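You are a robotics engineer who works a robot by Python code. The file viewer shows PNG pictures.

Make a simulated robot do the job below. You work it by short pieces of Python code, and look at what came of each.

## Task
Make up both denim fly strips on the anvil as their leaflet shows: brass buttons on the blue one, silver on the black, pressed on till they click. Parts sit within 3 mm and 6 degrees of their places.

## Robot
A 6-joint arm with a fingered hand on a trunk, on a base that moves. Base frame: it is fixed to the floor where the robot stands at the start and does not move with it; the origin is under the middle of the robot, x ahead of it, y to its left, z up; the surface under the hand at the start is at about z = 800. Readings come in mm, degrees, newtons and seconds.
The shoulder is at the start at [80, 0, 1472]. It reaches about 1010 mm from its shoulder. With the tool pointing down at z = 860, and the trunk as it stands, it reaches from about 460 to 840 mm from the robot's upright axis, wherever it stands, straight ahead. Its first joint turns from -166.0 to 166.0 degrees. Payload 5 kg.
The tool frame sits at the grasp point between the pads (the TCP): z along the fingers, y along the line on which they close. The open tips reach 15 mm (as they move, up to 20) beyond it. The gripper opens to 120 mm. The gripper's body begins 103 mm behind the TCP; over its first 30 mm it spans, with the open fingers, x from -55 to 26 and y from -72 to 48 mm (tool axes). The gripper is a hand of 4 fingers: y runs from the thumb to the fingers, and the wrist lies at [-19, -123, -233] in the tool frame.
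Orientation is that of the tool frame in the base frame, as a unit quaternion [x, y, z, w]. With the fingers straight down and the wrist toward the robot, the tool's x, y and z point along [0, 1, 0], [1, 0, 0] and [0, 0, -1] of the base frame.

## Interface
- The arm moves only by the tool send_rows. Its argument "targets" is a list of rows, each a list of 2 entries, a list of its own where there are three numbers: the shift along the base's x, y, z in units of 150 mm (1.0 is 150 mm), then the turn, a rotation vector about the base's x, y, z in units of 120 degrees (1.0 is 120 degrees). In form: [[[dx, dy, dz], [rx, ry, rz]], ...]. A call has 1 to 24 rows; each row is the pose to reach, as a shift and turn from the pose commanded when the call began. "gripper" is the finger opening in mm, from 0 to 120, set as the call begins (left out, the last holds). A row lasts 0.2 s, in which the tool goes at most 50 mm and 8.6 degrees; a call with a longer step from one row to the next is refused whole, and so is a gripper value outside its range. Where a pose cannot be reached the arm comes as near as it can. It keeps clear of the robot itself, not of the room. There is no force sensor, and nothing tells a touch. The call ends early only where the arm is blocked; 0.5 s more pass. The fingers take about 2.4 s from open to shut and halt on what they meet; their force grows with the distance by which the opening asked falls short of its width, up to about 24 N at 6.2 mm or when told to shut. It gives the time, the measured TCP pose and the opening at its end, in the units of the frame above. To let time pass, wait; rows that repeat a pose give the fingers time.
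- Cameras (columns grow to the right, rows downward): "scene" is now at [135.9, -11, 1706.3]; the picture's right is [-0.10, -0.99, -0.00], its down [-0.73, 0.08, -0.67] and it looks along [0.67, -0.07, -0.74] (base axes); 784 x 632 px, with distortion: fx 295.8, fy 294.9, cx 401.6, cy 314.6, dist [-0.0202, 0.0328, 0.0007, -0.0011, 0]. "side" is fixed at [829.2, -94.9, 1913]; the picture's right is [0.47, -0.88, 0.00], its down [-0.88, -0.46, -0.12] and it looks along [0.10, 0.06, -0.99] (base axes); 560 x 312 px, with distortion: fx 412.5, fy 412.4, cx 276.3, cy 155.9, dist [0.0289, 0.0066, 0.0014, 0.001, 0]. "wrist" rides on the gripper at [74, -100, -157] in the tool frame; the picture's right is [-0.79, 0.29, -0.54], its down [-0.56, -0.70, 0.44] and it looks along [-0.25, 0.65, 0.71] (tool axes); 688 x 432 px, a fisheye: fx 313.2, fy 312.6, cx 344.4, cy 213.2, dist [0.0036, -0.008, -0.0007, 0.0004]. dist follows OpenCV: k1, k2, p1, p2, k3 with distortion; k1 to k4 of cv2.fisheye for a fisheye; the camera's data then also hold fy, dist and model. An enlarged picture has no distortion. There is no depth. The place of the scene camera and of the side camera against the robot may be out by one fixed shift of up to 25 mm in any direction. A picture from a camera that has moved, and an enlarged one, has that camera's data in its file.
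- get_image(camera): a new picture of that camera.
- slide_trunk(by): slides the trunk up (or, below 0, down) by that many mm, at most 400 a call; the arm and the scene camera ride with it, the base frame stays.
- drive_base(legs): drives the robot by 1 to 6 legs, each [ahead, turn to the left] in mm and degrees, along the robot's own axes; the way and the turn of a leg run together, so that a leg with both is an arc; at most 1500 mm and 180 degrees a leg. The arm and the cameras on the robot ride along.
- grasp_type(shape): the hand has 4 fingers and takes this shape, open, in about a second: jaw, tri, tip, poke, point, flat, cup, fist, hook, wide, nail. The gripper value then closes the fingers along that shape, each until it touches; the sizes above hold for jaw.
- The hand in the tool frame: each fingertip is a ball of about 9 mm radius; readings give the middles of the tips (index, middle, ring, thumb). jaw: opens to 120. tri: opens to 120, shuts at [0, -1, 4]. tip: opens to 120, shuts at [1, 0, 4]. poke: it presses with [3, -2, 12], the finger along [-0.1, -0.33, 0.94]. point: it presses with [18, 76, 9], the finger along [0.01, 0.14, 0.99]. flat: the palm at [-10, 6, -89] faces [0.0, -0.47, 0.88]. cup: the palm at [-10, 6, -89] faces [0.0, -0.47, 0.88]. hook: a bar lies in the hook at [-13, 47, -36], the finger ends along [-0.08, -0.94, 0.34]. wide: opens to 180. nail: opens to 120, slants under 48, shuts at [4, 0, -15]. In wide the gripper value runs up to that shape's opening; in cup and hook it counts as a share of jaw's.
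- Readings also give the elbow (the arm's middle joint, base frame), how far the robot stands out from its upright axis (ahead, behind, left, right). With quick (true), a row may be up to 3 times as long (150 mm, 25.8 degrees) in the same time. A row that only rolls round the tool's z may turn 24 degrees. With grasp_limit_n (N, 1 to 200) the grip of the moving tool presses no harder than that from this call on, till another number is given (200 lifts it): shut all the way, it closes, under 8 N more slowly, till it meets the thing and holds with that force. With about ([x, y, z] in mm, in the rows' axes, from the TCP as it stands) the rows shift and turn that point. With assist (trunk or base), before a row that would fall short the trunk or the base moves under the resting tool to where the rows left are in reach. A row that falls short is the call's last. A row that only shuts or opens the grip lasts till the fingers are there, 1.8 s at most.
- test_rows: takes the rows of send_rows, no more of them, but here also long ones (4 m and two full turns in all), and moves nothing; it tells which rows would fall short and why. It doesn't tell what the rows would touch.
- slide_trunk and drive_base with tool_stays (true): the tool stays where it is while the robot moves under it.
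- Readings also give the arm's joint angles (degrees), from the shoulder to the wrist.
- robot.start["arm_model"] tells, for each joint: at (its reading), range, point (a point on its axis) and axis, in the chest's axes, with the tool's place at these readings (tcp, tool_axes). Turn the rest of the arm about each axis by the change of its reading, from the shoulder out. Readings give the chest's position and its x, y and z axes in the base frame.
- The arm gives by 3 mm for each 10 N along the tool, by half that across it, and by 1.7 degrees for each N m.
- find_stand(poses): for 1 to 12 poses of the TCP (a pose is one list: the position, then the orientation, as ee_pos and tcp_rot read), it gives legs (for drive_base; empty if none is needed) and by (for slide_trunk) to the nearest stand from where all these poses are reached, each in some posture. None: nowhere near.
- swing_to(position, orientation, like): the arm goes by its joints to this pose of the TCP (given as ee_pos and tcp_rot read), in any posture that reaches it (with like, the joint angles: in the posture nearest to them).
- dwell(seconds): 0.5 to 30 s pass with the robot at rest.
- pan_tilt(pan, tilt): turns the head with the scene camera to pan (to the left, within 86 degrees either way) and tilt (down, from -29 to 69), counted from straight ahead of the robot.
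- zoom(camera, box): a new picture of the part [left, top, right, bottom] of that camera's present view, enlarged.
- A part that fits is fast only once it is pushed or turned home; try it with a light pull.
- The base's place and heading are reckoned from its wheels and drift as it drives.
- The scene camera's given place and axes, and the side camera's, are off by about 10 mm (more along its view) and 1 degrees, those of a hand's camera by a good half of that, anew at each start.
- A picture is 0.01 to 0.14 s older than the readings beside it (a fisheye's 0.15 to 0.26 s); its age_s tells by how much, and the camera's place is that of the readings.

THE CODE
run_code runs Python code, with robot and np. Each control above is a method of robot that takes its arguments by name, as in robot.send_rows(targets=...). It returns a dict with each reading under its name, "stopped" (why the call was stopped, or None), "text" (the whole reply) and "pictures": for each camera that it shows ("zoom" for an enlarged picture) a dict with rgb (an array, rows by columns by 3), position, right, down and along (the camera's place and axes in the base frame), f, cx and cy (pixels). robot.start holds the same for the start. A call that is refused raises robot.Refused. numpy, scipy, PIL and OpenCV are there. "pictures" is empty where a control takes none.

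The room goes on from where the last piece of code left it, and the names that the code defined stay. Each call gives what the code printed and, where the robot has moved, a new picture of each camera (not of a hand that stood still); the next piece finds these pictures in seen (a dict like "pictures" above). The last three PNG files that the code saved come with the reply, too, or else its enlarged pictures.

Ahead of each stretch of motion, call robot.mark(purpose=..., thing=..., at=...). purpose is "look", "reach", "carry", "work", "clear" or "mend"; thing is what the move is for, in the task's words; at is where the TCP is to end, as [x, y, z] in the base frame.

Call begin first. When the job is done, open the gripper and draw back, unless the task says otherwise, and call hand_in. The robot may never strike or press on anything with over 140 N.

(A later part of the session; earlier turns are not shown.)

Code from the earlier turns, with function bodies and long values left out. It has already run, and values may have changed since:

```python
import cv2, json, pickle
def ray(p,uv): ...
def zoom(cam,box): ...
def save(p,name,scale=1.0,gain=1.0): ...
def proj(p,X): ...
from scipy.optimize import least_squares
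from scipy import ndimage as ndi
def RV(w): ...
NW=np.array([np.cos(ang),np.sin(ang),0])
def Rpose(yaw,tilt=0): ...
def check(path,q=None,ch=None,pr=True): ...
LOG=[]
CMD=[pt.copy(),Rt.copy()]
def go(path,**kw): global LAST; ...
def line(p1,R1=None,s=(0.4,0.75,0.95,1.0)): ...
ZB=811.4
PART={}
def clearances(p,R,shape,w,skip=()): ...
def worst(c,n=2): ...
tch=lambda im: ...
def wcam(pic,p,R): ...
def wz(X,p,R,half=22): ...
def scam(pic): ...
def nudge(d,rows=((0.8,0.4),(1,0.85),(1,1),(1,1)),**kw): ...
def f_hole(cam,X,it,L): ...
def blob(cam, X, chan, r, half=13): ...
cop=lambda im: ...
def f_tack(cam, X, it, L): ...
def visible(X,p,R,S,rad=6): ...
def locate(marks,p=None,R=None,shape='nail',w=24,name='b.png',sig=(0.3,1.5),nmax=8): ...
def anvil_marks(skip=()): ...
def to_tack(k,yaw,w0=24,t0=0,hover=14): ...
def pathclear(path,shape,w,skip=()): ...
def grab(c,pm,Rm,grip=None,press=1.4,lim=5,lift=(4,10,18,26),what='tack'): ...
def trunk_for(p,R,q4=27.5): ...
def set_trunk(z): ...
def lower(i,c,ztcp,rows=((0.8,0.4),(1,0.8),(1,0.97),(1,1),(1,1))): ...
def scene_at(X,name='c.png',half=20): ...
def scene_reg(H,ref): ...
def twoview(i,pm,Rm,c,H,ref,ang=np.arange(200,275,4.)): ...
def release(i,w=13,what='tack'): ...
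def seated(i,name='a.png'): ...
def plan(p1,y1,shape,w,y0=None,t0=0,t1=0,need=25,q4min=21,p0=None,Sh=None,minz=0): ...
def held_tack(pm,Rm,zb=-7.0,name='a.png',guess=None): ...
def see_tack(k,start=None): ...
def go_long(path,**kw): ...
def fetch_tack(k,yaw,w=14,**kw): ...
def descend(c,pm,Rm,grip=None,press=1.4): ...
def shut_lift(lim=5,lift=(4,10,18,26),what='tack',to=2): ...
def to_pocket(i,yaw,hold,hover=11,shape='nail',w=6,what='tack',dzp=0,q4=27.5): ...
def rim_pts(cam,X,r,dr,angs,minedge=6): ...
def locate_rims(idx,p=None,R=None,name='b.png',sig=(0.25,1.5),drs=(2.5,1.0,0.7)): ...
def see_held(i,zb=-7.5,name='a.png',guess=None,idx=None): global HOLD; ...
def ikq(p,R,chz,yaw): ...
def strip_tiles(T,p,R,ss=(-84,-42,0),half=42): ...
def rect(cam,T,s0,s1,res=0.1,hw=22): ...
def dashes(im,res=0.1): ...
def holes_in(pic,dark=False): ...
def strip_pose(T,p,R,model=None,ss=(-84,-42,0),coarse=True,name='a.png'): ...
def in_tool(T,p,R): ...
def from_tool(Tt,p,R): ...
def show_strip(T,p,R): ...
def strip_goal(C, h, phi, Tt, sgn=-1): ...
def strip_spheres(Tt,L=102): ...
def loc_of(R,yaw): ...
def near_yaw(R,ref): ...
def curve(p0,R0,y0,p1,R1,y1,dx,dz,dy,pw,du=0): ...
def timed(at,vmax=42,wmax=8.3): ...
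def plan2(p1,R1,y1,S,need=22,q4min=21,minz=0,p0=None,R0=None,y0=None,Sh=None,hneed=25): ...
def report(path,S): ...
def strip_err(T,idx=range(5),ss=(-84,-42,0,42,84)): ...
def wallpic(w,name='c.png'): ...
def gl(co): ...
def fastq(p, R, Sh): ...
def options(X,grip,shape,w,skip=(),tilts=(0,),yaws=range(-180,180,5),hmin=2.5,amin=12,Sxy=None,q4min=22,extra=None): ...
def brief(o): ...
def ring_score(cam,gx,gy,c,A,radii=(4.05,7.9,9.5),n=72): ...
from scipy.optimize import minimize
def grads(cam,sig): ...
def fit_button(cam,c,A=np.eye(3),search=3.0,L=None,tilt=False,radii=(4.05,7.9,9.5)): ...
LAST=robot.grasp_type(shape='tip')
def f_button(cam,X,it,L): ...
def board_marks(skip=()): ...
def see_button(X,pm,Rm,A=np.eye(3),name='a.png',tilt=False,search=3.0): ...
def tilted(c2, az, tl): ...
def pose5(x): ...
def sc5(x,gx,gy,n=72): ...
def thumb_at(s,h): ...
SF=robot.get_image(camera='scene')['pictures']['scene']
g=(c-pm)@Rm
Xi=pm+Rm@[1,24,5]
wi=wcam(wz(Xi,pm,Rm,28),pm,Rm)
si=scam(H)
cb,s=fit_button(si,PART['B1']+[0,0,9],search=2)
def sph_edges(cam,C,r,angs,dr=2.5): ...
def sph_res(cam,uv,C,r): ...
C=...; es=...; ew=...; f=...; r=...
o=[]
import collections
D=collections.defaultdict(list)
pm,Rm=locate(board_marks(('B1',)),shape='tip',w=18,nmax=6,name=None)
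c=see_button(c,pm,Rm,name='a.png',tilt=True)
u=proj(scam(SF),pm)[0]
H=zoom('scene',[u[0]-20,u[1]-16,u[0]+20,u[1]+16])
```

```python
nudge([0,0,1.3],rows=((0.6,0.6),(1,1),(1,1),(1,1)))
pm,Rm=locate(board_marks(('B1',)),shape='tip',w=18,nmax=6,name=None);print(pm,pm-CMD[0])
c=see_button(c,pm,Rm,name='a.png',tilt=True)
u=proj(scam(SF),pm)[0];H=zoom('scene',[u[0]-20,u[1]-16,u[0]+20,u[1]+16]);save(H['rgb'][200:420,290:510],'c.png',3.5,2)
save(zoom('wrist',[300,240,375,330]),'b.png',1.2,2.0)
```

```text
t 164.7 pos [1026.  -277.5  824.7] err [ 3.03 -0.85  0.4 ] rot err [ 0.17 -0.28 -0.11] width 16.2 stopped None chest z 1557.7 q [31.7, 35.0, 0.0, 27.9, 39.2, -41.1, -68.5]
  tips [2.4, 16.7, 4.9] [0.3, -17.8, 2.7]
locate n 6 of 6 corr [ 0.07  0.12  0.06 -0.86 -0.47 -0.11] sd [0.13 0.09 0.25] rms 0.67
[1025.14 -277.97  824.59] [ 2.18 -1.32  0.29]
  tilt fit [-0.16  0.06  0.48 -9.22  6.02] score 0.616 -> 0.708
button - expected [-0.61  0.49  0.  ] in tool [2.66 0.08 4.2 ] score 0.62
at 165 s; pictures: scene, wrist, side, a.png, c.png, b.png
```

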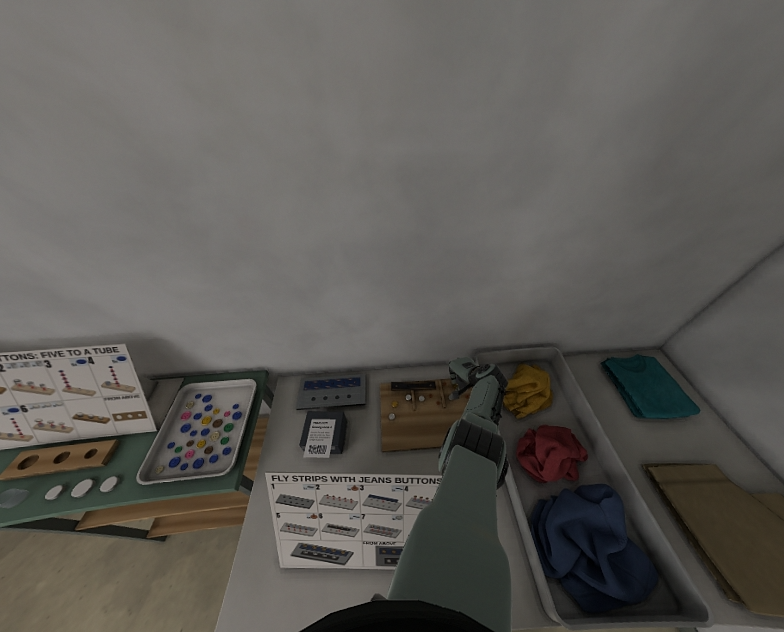

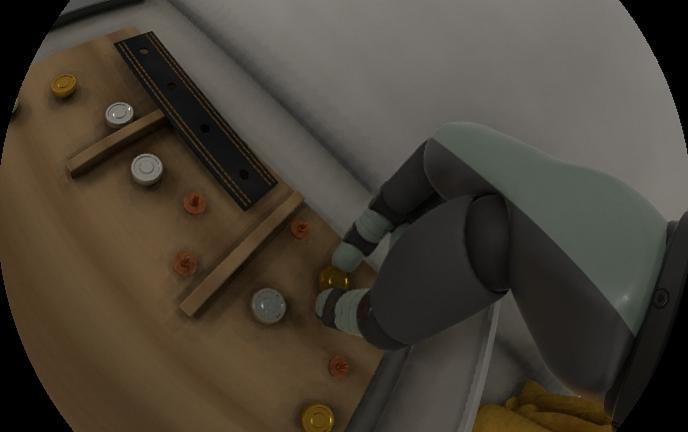

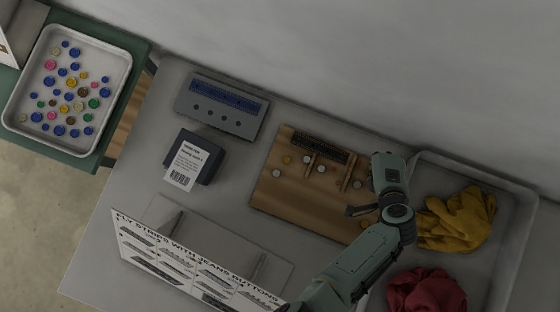

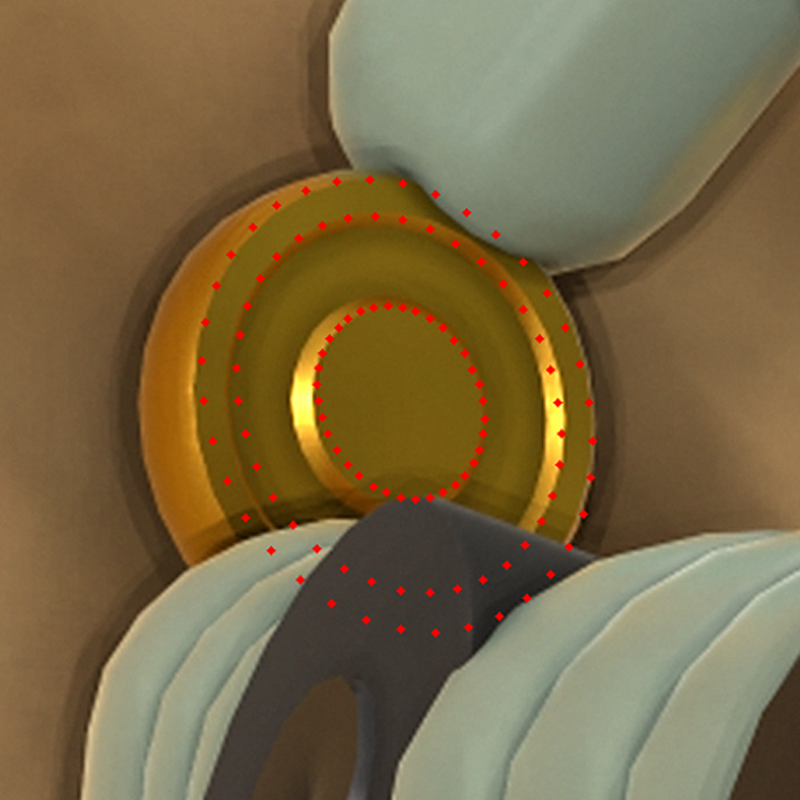

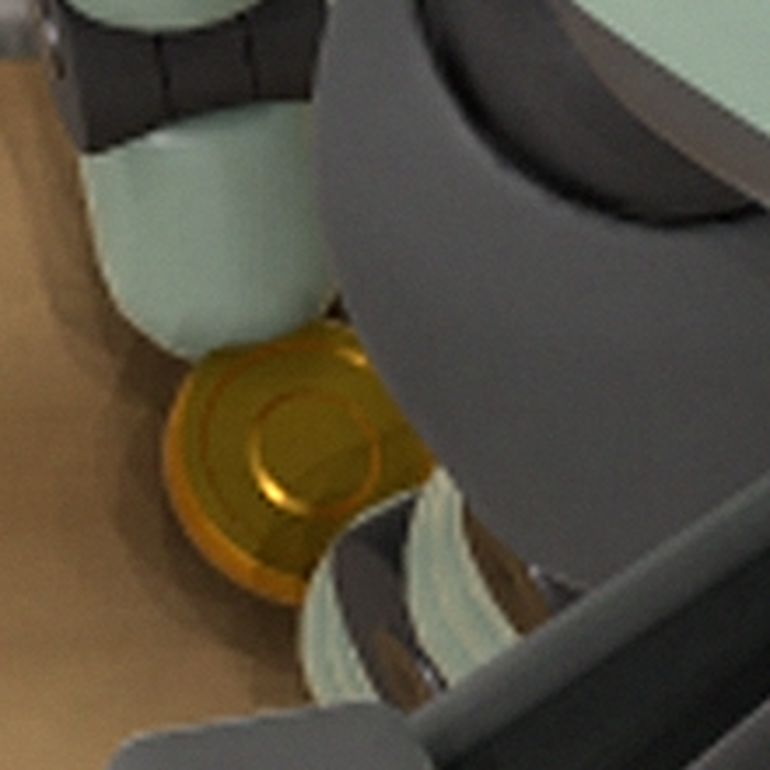

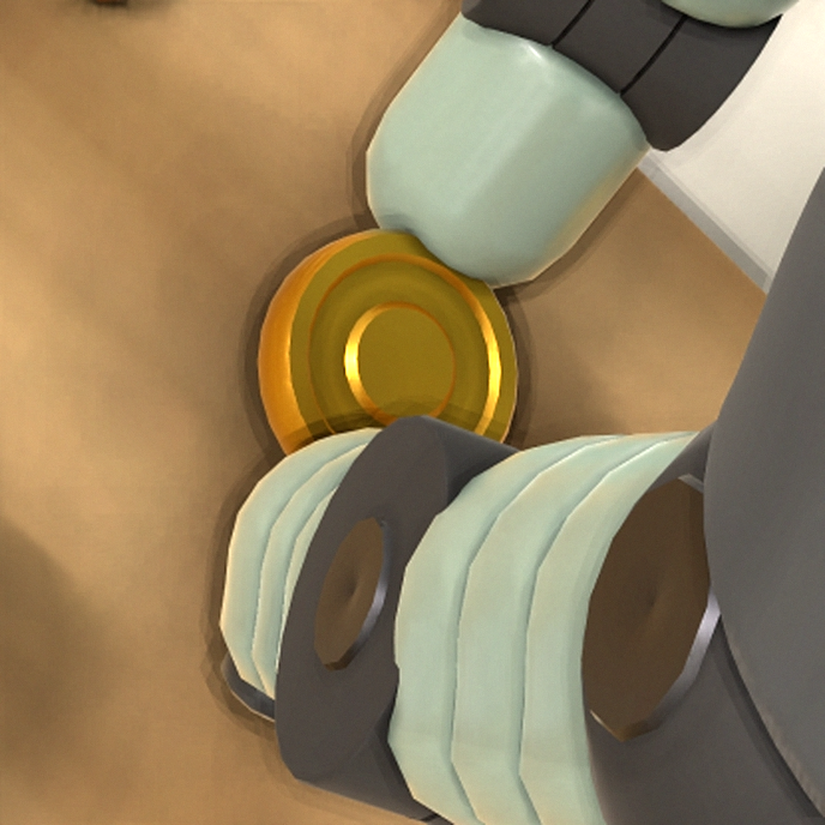

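```python
def button_pose(cam,c,A=np.eye(3),name='a.png',starts=((0,0),(0,-12),(0,-25),(0,12)),search=2.0,zfree=0.0):
    # 5-parameter fit at a given distance: middle of the top face and lean
    ppm=cam['f']/np.linalg.norm(c-cam['position']);g1=grads(cam,max(0.2*ppm,1));g2=grads(cam,max(0.12*ppm,0.9));out=[]
    ax=Rm[:,0]*[1,1,0];ax/=np.linalg.norm(ax);ay=np.cross([0,0,1.],ax)
    def P(x): return c+np.array([x[0],x[1],0]),RV(x[2]*ay+x[3]*ax)@A
    for a,b in starts:
        G_=max((ring_score(cam,*g1,*P([i,j,a,b]),n=36),i,j) for i in np.arange(-search,search+.1,.4) for j in np.arange(-search,search+.1,.4))
        x0=np.array([G_[1],G_[2],a,b],float)
        for g in (g1,g2): f=minimize(lambda x:-ring_score(cam,*g,*P(x),n=96),x0,method='Nelder-Mead',options=dict(initial_simplex=np.vstack([x0,x0+np.diag([.15,.15,3,3])]),xatol=0.02,fatol=1e-4));x0=f.x
        out.append((f.fun,*f.x))
    out.sort();x=np.array(out[0][1:]);cc,AA=P(x)
    if name:
        im=np.clip(cam['rgb']*1.7,0,255).astype(np.uint8).copy();th=np.radians(np.arange(0,360,10));D=np.c_[np.cos(th),np.sin(th),0*th]@AA.T
        for r in (4.05,7.9,9.5):
            for u in proj(cam,cc+r*D): cv2.circle(im,(int(round(u[0])),int(round(u[1]))),1,(255,0,0),-1)
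        u=proj(cam,cc)[0].astype(int);h=int(20*ppm);im=np.pad(im,((h,h),(h,h),(0,0)))[u[1]:u[1]+2*h,u[0]:u[0]+2*h];save(cv2.resize(im,(800,800),interpolation=cv2.INTER_CUBIC),name,1)
    n=AA[:,2]@Rm;print('score %.2f'%-out[0][0],'middle in tool',(cc-pm)@Rm,'axis leans (deg) to tool x %.1f, y %.1f'%tuple(np.degrees(np.arctan2(n[:2],-n[2]))));return cc,AA
cc,AA=button_pose(wcam(wz(c,pm,Rm,32),pm,Rm),c+[0,0,0.7],name=None,starts=((0,0),(0,-12),(0,12)))
g=(cc-pm)@Rm
nudge([0,0,2.2],rows=((1,1),(1,1)))
pm,Rm=locate(board_marks(('B1',)),shape='tip',w=18,nmax=6,name=None);print(pm,pm-CMD[0])
c=pm+Rm@g;cc,AA=button_pose(wcam(wz(c,pm,Rm,32),pm,Rm),c,starts=((0,-12),(0,12),(0,25),(0,-25)),search=3)
u=proj(scam(SF),pm)[0];H=zoom('scene',[u[0]-20,u[1]-16,u[0]+20,u[1]+16]);save(H['rgb'][200:420,290:510],'c.png',3.5,2)
```

```text
score 0.73 middle in tool [ 2.92 -0.53  3.49] axis leans (deg) to tool x 1.1, y -5.6
t 165.8 pos [1026.2 -275.7  827.5] err [3.23 0.95 1.  ] rot err [ 0.24 -0.19 -0.11] width 11.3 stopped None chest z 1557.7 q [31.7, 34.6, 0.0, 29.1, 38.6, -41.7, -67.7]
  tips [1.7, 11.9, 4.1] [1.2, -13.9, 2.8]
locate n 6 of 6 corr [-0.03  0.12  0.12 -1.56 -1.93 -1.22] sd [0.14 0.09 0.26] rms 0.71
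[1024.64 -277.63  826.28] [ 1.68 -0.98 -0.22]
score 0.42 middle in tool [ 3.37 -1.99  3.5 ] axis leans (deg) to tool x 20.5, y 4.1
at 166 s; pictures: scene, wrist, side, a.png, c.png
```

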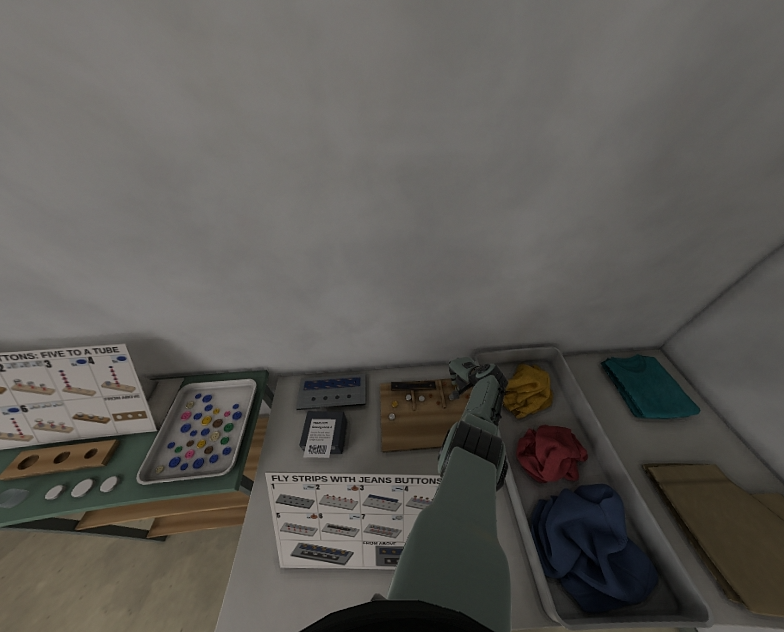

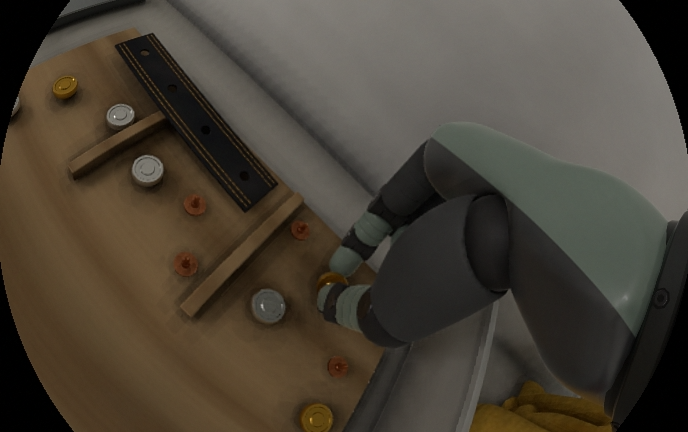

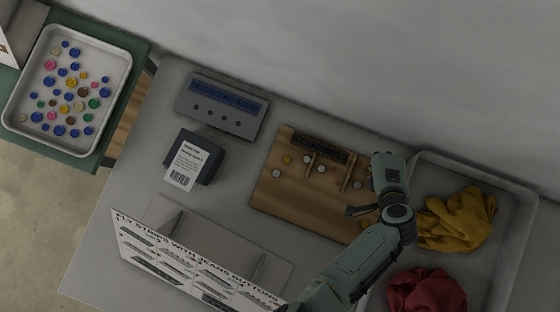

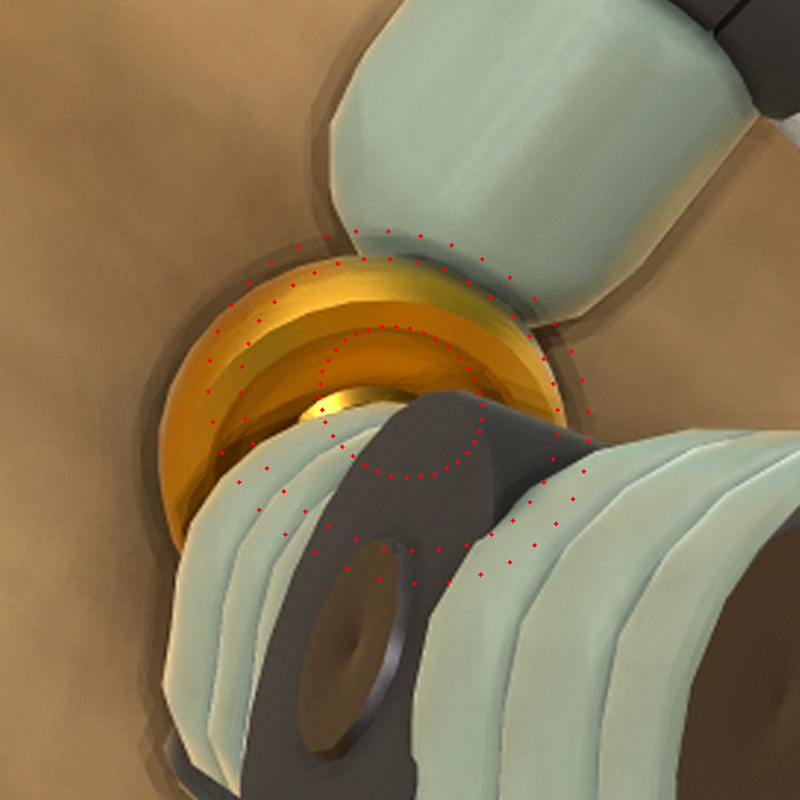

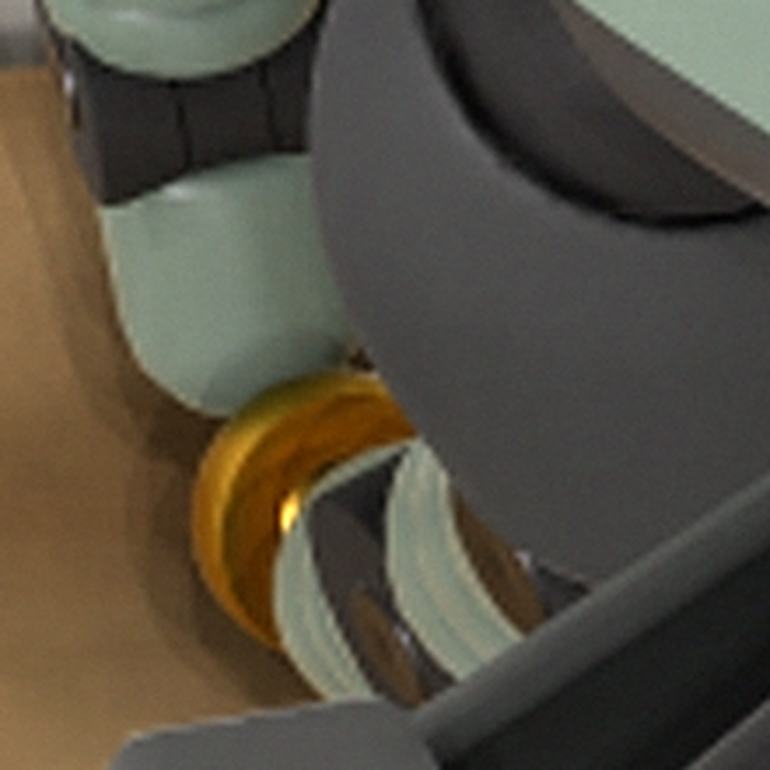

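```python
r=robot.get_image(camera='wrist');print({k:v for k,v in r.items() if k not in('pictures',)})
save(zoom('wrist',[300,240,375,330]),'b.png',1.2,2.0)
H=zoom('scene',[u[0]-20,u[1]-16,u[0]+20,u[1]+16]);save(H['rgb'][200:420,290:510],'c.png',3.5,2)
```

```text
{'stopped': None, 'text': 'taken', 'taken': ''}
at 166 s; pictures: b.png, c.png
```

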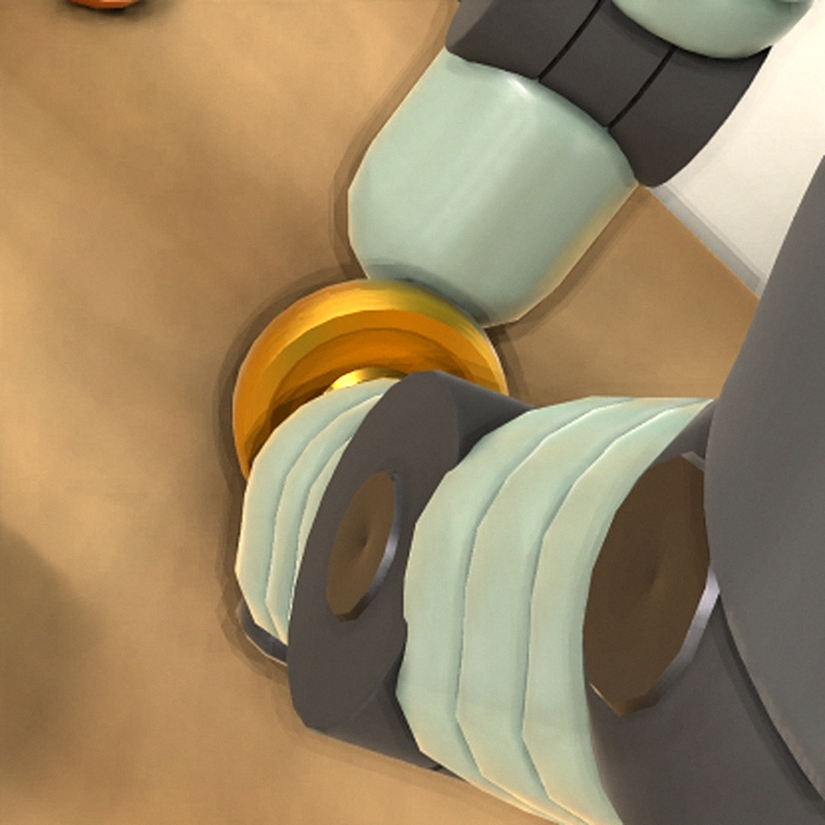

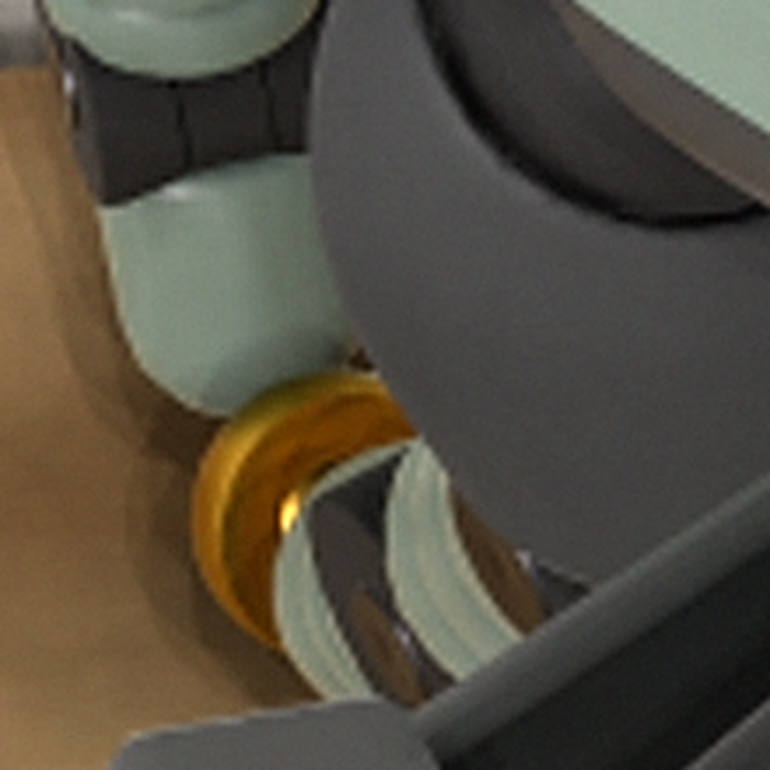

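```python
robot.mark(purpose='mend',thing='brass button that tipped in the pinch',at=(pm+[0,0,10]).tolist())
CMD[0],CMD[1]=pm.copy(),Rm.copy()
go([(CMD[0]+[0,0,d_],CMD[1]) for d_ in (-0.8,-0.8,1,5,9,9.6,9.6)],gripper=32)
pm,Rm=locate(board_marks(('B1',)),shape='tip',w=32,nmax=6,name=None);print(pm,pm-CMD[0])
save(zoom('wrist',[285,240,375,330]),'b.png',1.2,2.0)
u=proj(scam(SF),PART['B1']+[0,0,9])[0];H=zoom('scene',[u[0]-20,u[1]-16,u[0]+20,u[1]+16]);save(H['rgb'][200:420,290:510],'c.png',3.5,2)
```

```text
t 168.3 pos [1026.2 -276.3  836.8] err [1.56 1.33 0.92] rot err [-0.03 -0.21 -0.12] width 34.2 stopped None chest z 1557.7 q [31.7, 32.5, 0.0, 34.8, 36.2, -44.5, -64.5]
  tips [1.5, 25.0, 5.1] [0.5, -25.6, 2.9]
locate n 6 of 6 corr [-0.18  0.26  0.07 -2.06 -1.84 -2.11] sd [0.17 0.12 0.33] rms 0.76
[1024.14 -278.14  834.69] [-0.51 -0.51 -1.19]
at 168 s; pictures: scene, wrist, side, b.png, c.png
```

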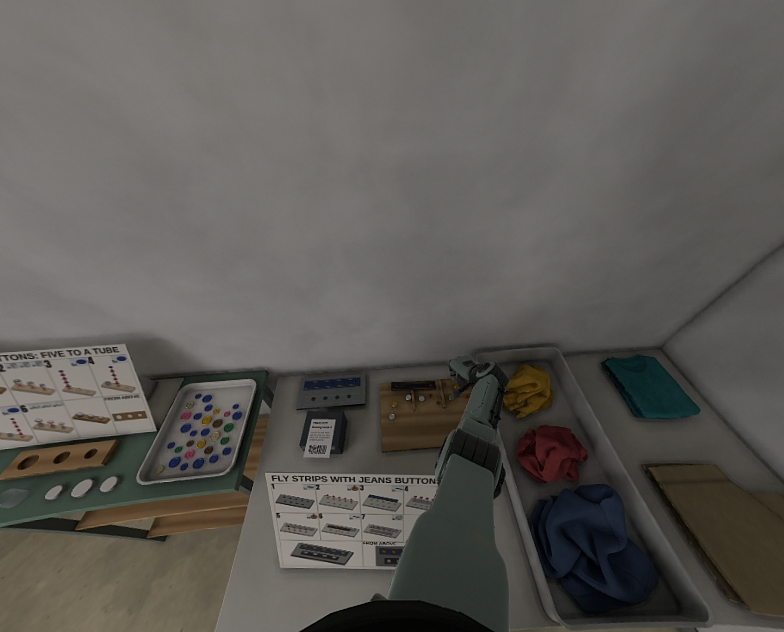

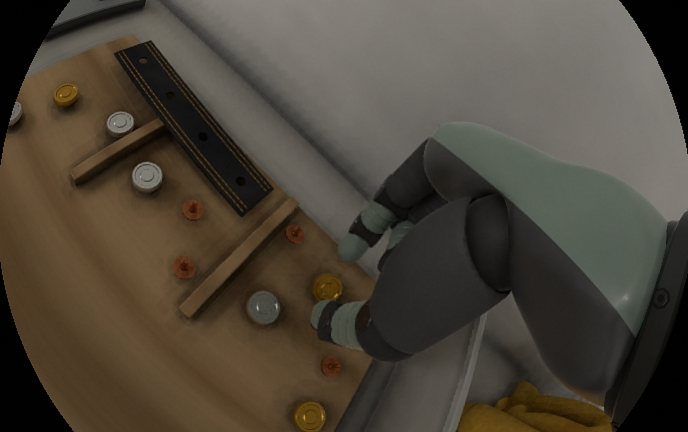

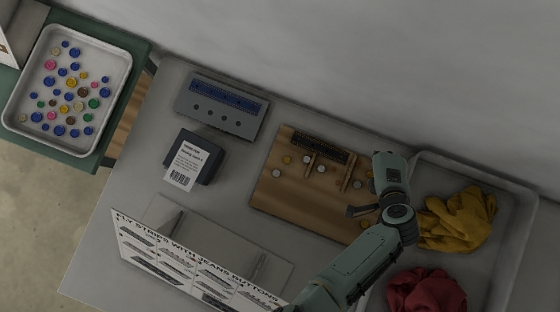

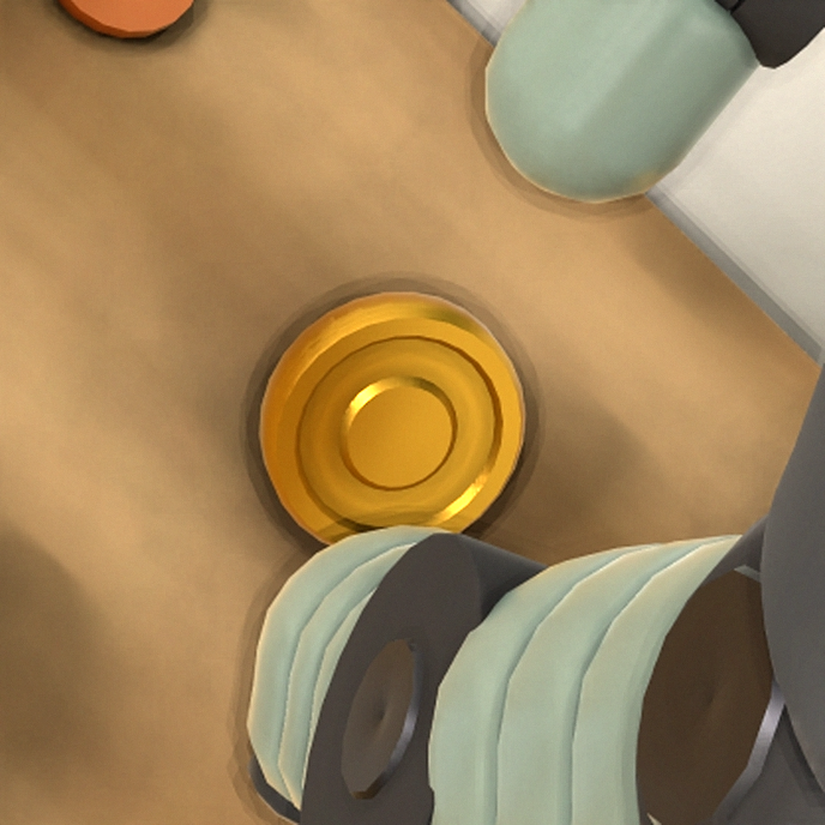

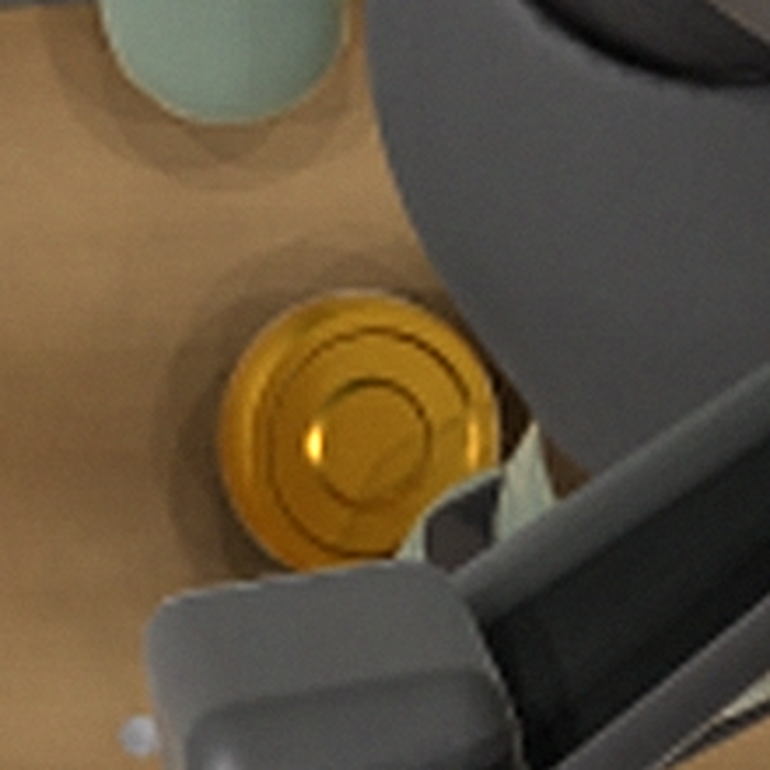

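```python
c0=PART['B1']+[0,0,10.3]
cam=wcam(wz(c0,pm,Rm,32),pm,Rm);cc,AA=button_pose(cam,c0,name='c.png',starts=((0,40),(0,-40)),search=3.2)
az=np.degrees(np.arctan2(AA[1,2],AA[0,2]));tl=np.degrees(np.arccos(AA[2,2]));print(cc,az,tl)
assert 35<tl<52 and abs((az%360)-200)<25
CMD[0],CMD[1]=pm.copy(),Rm.copy()
cT=np.r_[cc[:2],ZB];a_=-np.array([np.cos(np.radians(az)),np.sin(np.radians(az)),0]);TH=np.array([0.2,-25.6,13.1]);Rb=Rpose(20)
up=cT+a_*7.6+[0,0,9]
robot.mark(purpose='mend',thing='brass button that tipped over',at=thumb_at(2.5,11)[0].tolist())
path=[thumb_at(s,h) for s,h in ((-17,11),(-9,11.2),(-5,11.2),(-2,11.2),(0.5,11.2),(2.5,11.4),(2.5,15))]
pe=path[-1][0];top=np.r_[up[:2]-6*NW[:2],ZB+13+38]
path+=[(pe+(top-pe)*[k*k,k*k,k],Rb) for k in (0.35,0.75,1)]
print(pathclear(path,'tip',32,('B1',)),check(path,pr=False)[0],worst(clearances(top,Rb,'tip',120),3))
go(path)
LAST=robot.grasp_type(shape='nail')
GN=np.array([3.8,-0.8,-8.8])    # middle of the cap's top face in the tool frame for the nail-edge grip
robot.mark(purpose='reach',thing='brass button on the board',at=(up-Rb@GN).tolist())
go([(CMD[0],Rb)],gripper=24,grasp_limit_n=10)
go(line(up-Rb@GN+[0,0,9],Rb,s=(0.25,0.6,0.88,1,1,1)))
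pm,Rm=locate(board_marks(('B1',)),shape='nail',w=24,nmax=6,name=None);print(pm,pm-CMD[0])
c=see_button(up,pm,Rm,tilt=True,search=4)
save(zoom('wrist',[295,220,390,320]),'b.png',1.2,2.0)
```

```text
score 0.84 middle in tool [ 2.41 -3.94 12.99] axis leans (deg) to tool x -7.1, y -40.6
[1019.59 -277.23  821.7 ] -152.12563316705268 40.72600164382924
(0, 'S3', 19.6) 41.796471505348606 B3 31 wall 40 T5 40
t 170.8 pos [1021.9 -273.4  863.8] err [1.54 1.   1.4 ] rot err [-0.04 -0.25  0.11] width 34.2 stopped None chest z 1557.7 q [31.6, 27.9, 0.0, 48.0, 32.1, -51.9, -58.5]
  tips [1.5, 25.0, 5.1] [0.5, -25.6, 2.9]
t 174.2 pos [1021.6 -273.3  863.9] err [1.24 1.1  1.5 ] rot err [ 0.09 -0.07  0.11] width 24.4 stopped None chest z 1557.7 q [31.6, 27.9, 0.0, 48.0, 32.0, -52.0, -58.4]
  tips [3.7, 20.4, -14.9] [2.7, -23.1, -17.2]
t 175.5 pos [1029.2 -275.3  821.7] err [0.84 1.68 1.1 ] rot err [ 0.09 -0.07  0.11] width 24.5 stopped None chest z 1557.7 q [31.5, 37.8, 0.0, 21.9, 41.7, -38.8, -72.0]
  tips [3.7, 20.4, -14.9] [2.6, -21.5, -16.4]
locate n 6 of 6 corr [ 0.09  0.06  0.08 -0.45 -1.06 -0.6 ] sd [0.22 0.13 0.45] rms 0.55
[1028.75 -276.36  821.1 ] [0.39 0.62 0.5 ]
  tilt fit [ 0.03 -0.08 -0.79 -0.54  0.79] score 0.337 -> 0.334
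button - expected [-1.94 -2.64  0.  ] in tool [ 1.55 -4.1   0.7 ] score 0.34
at 176 s; pictures: scene, wrist, side, c.png, a.png, b.png
```

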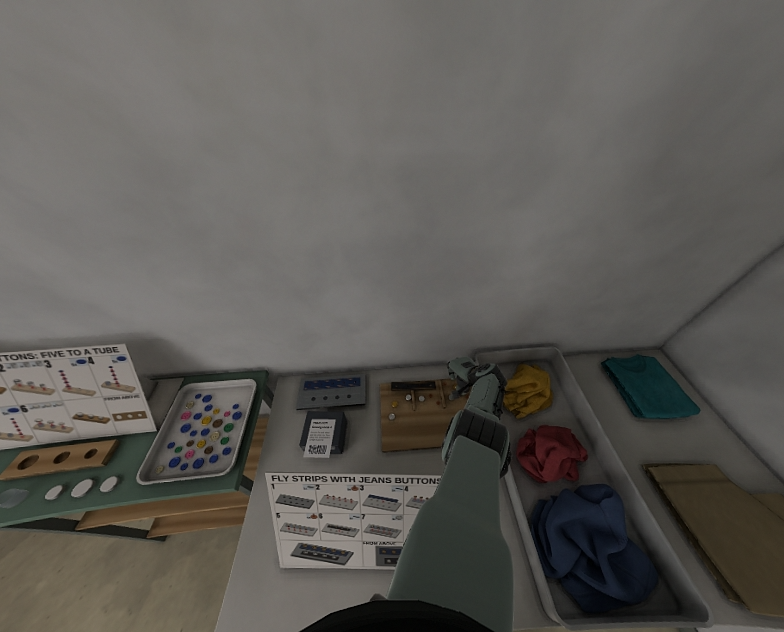

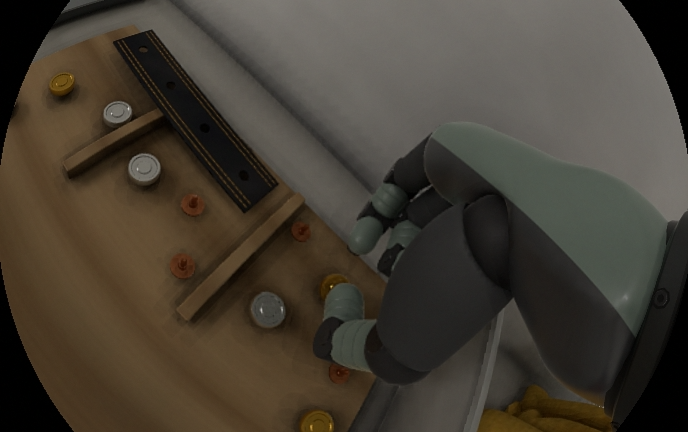

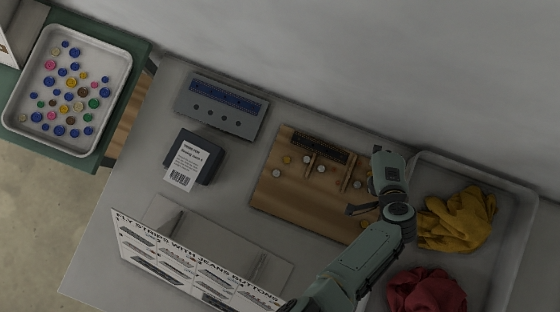

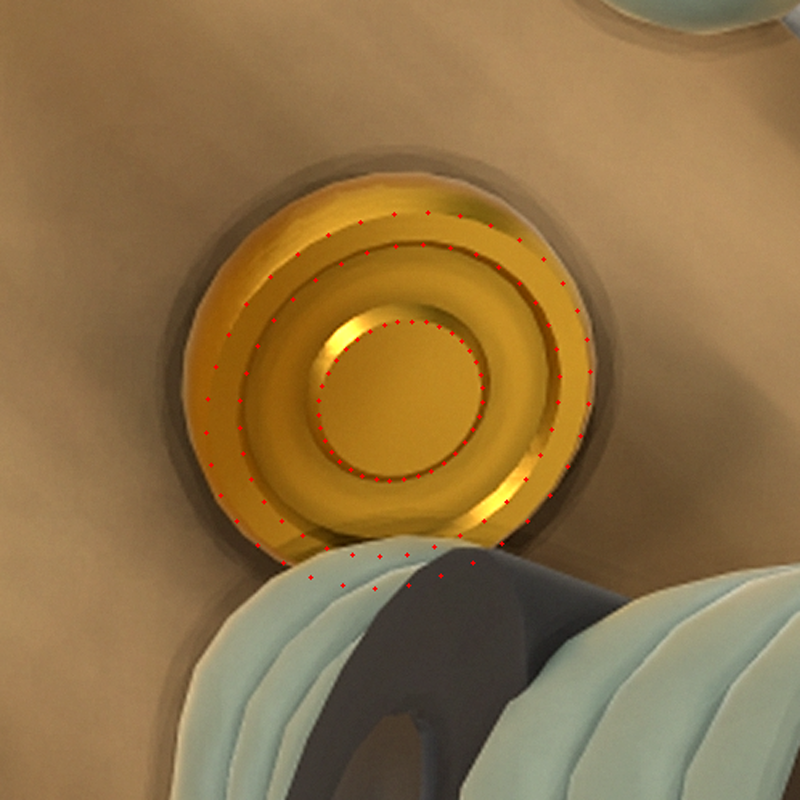

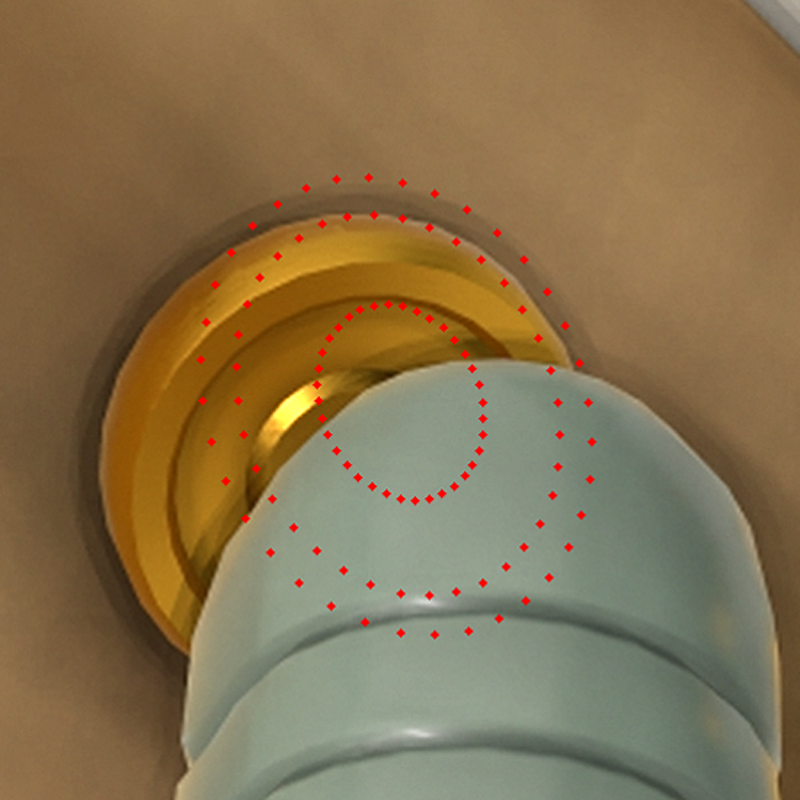

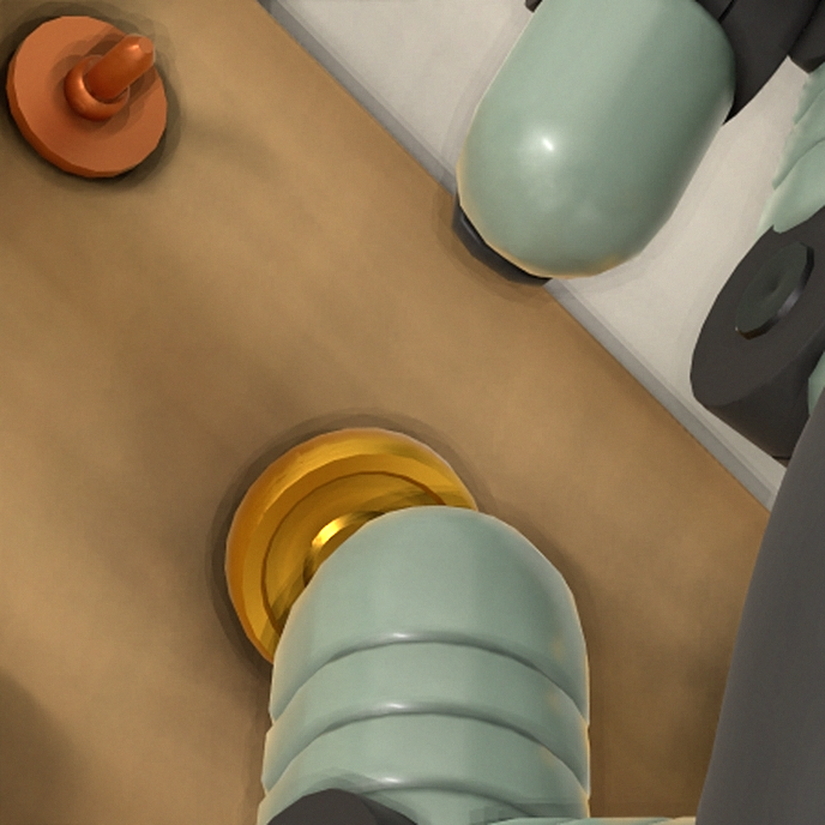

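```python
c0=np.r_[cT[:2]+a_[:2]*2,ZB+10.3]
cam=wcam(wz(c0,pm,Rm,32),pm,Rm);cc,AA=button_pose(cam,c0,name='c.png',starts=((0,42),(0,-42)),search=3.2)
az=np.degrees(np.arctan2(AA[1,2],AA[0,2]));tl=np.degrees(np.arccos(AA[2,2]));print(cc,az,tl)
assert 33<tl<55 and abs((az%360)-205)<25
CMD[0],CMD[1]=pm.copy(),Rm.copy()
cT=np.r_[cc[:2],ZB];a_=-np.array([np.cos(np.radians(az)),np.sin(np.radians(az)),0]);TH=np.array([2.9,-15.3,-6.9]);Rb=Rm.copy()
print('nail now at s',(pm+Rm@TH-cT)@a_)
up=cT+a_*7.6+[0,0,9];hov=up-Rb@GN+[0,0,6]
robot.mark(purpose='mend',thing='brass button that tipped over',at=thumb_at(10,11)[0].tolist())
path=[thumb_at(s,h) for s,h in ((-5,13),(-3,11.2),(0,11),(3,11),(6,11),(9,11),(11,11.2),(11,12.5))]
pe=path[-1][0];path+=[(pe+(hov-pe)*k,Rb) for k in (0.3,0.7,1,1,1)]
print(pathclear(path,'nail',24,('B1',)),check(path,pr=False))
go(path)
pm,Rm=locate(board_marks(('B1',)),shape='nail',w=24,nmax=6,name=None);print(pm,pm-CMD[0])
c=see_button(up,pm,Rm,tilt=True,search=4)
save(zoom('wrist',[295,220,390,320]),'b.png',1.2,2.0)
```

```text
score 0.41 middle in tool [ 4.8  -7.24 -0.6 ] axis leans (deg) to tool x -1.9, y -37.1
[1020.3  -274.35  821.7 ] -157.06413372660532 37.24103732919594
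nail now at s -8.153222138687587
(1, 'T5', 15.9) (83.11132235019826, array([ 31.51,  42.38,   0.  ,  11.26,  47.35, -34.65, -79.08]))
t 176.4 pos [1030.4 -272.   818.8] err [1.04 2.65 1.21] rot err [-0.22 -0.24 -0.15] width 24.5 stopped None chest z 1557.7 q [31.1, 41.9, 0.0, 12.3, 46.7, -34.5, -78.0]
  tips [3.7, 20.4, -14.9] [2.6, -21.5, -16.4]
locate n 6 of 6 corr [ 0.07  0.08  0.1  -0.05 -1.23 -2.46] sd [0.22 0.13 0.44] rms 0.55
[1030.35 -273.23  816.34] [ 0.98  1.43 -1.25]
  tilt fit [ 0.05 -0.06 -2.42 -1.95  6.15] score 0.287 -> 0.312
button - expected [-4.09 -3.76  0.  ] in tool [ 0.65 -7.35 -4.08] score 0.29
at 176 s; pictures: scene, wrist, side, c.png, a.png, b.png
```

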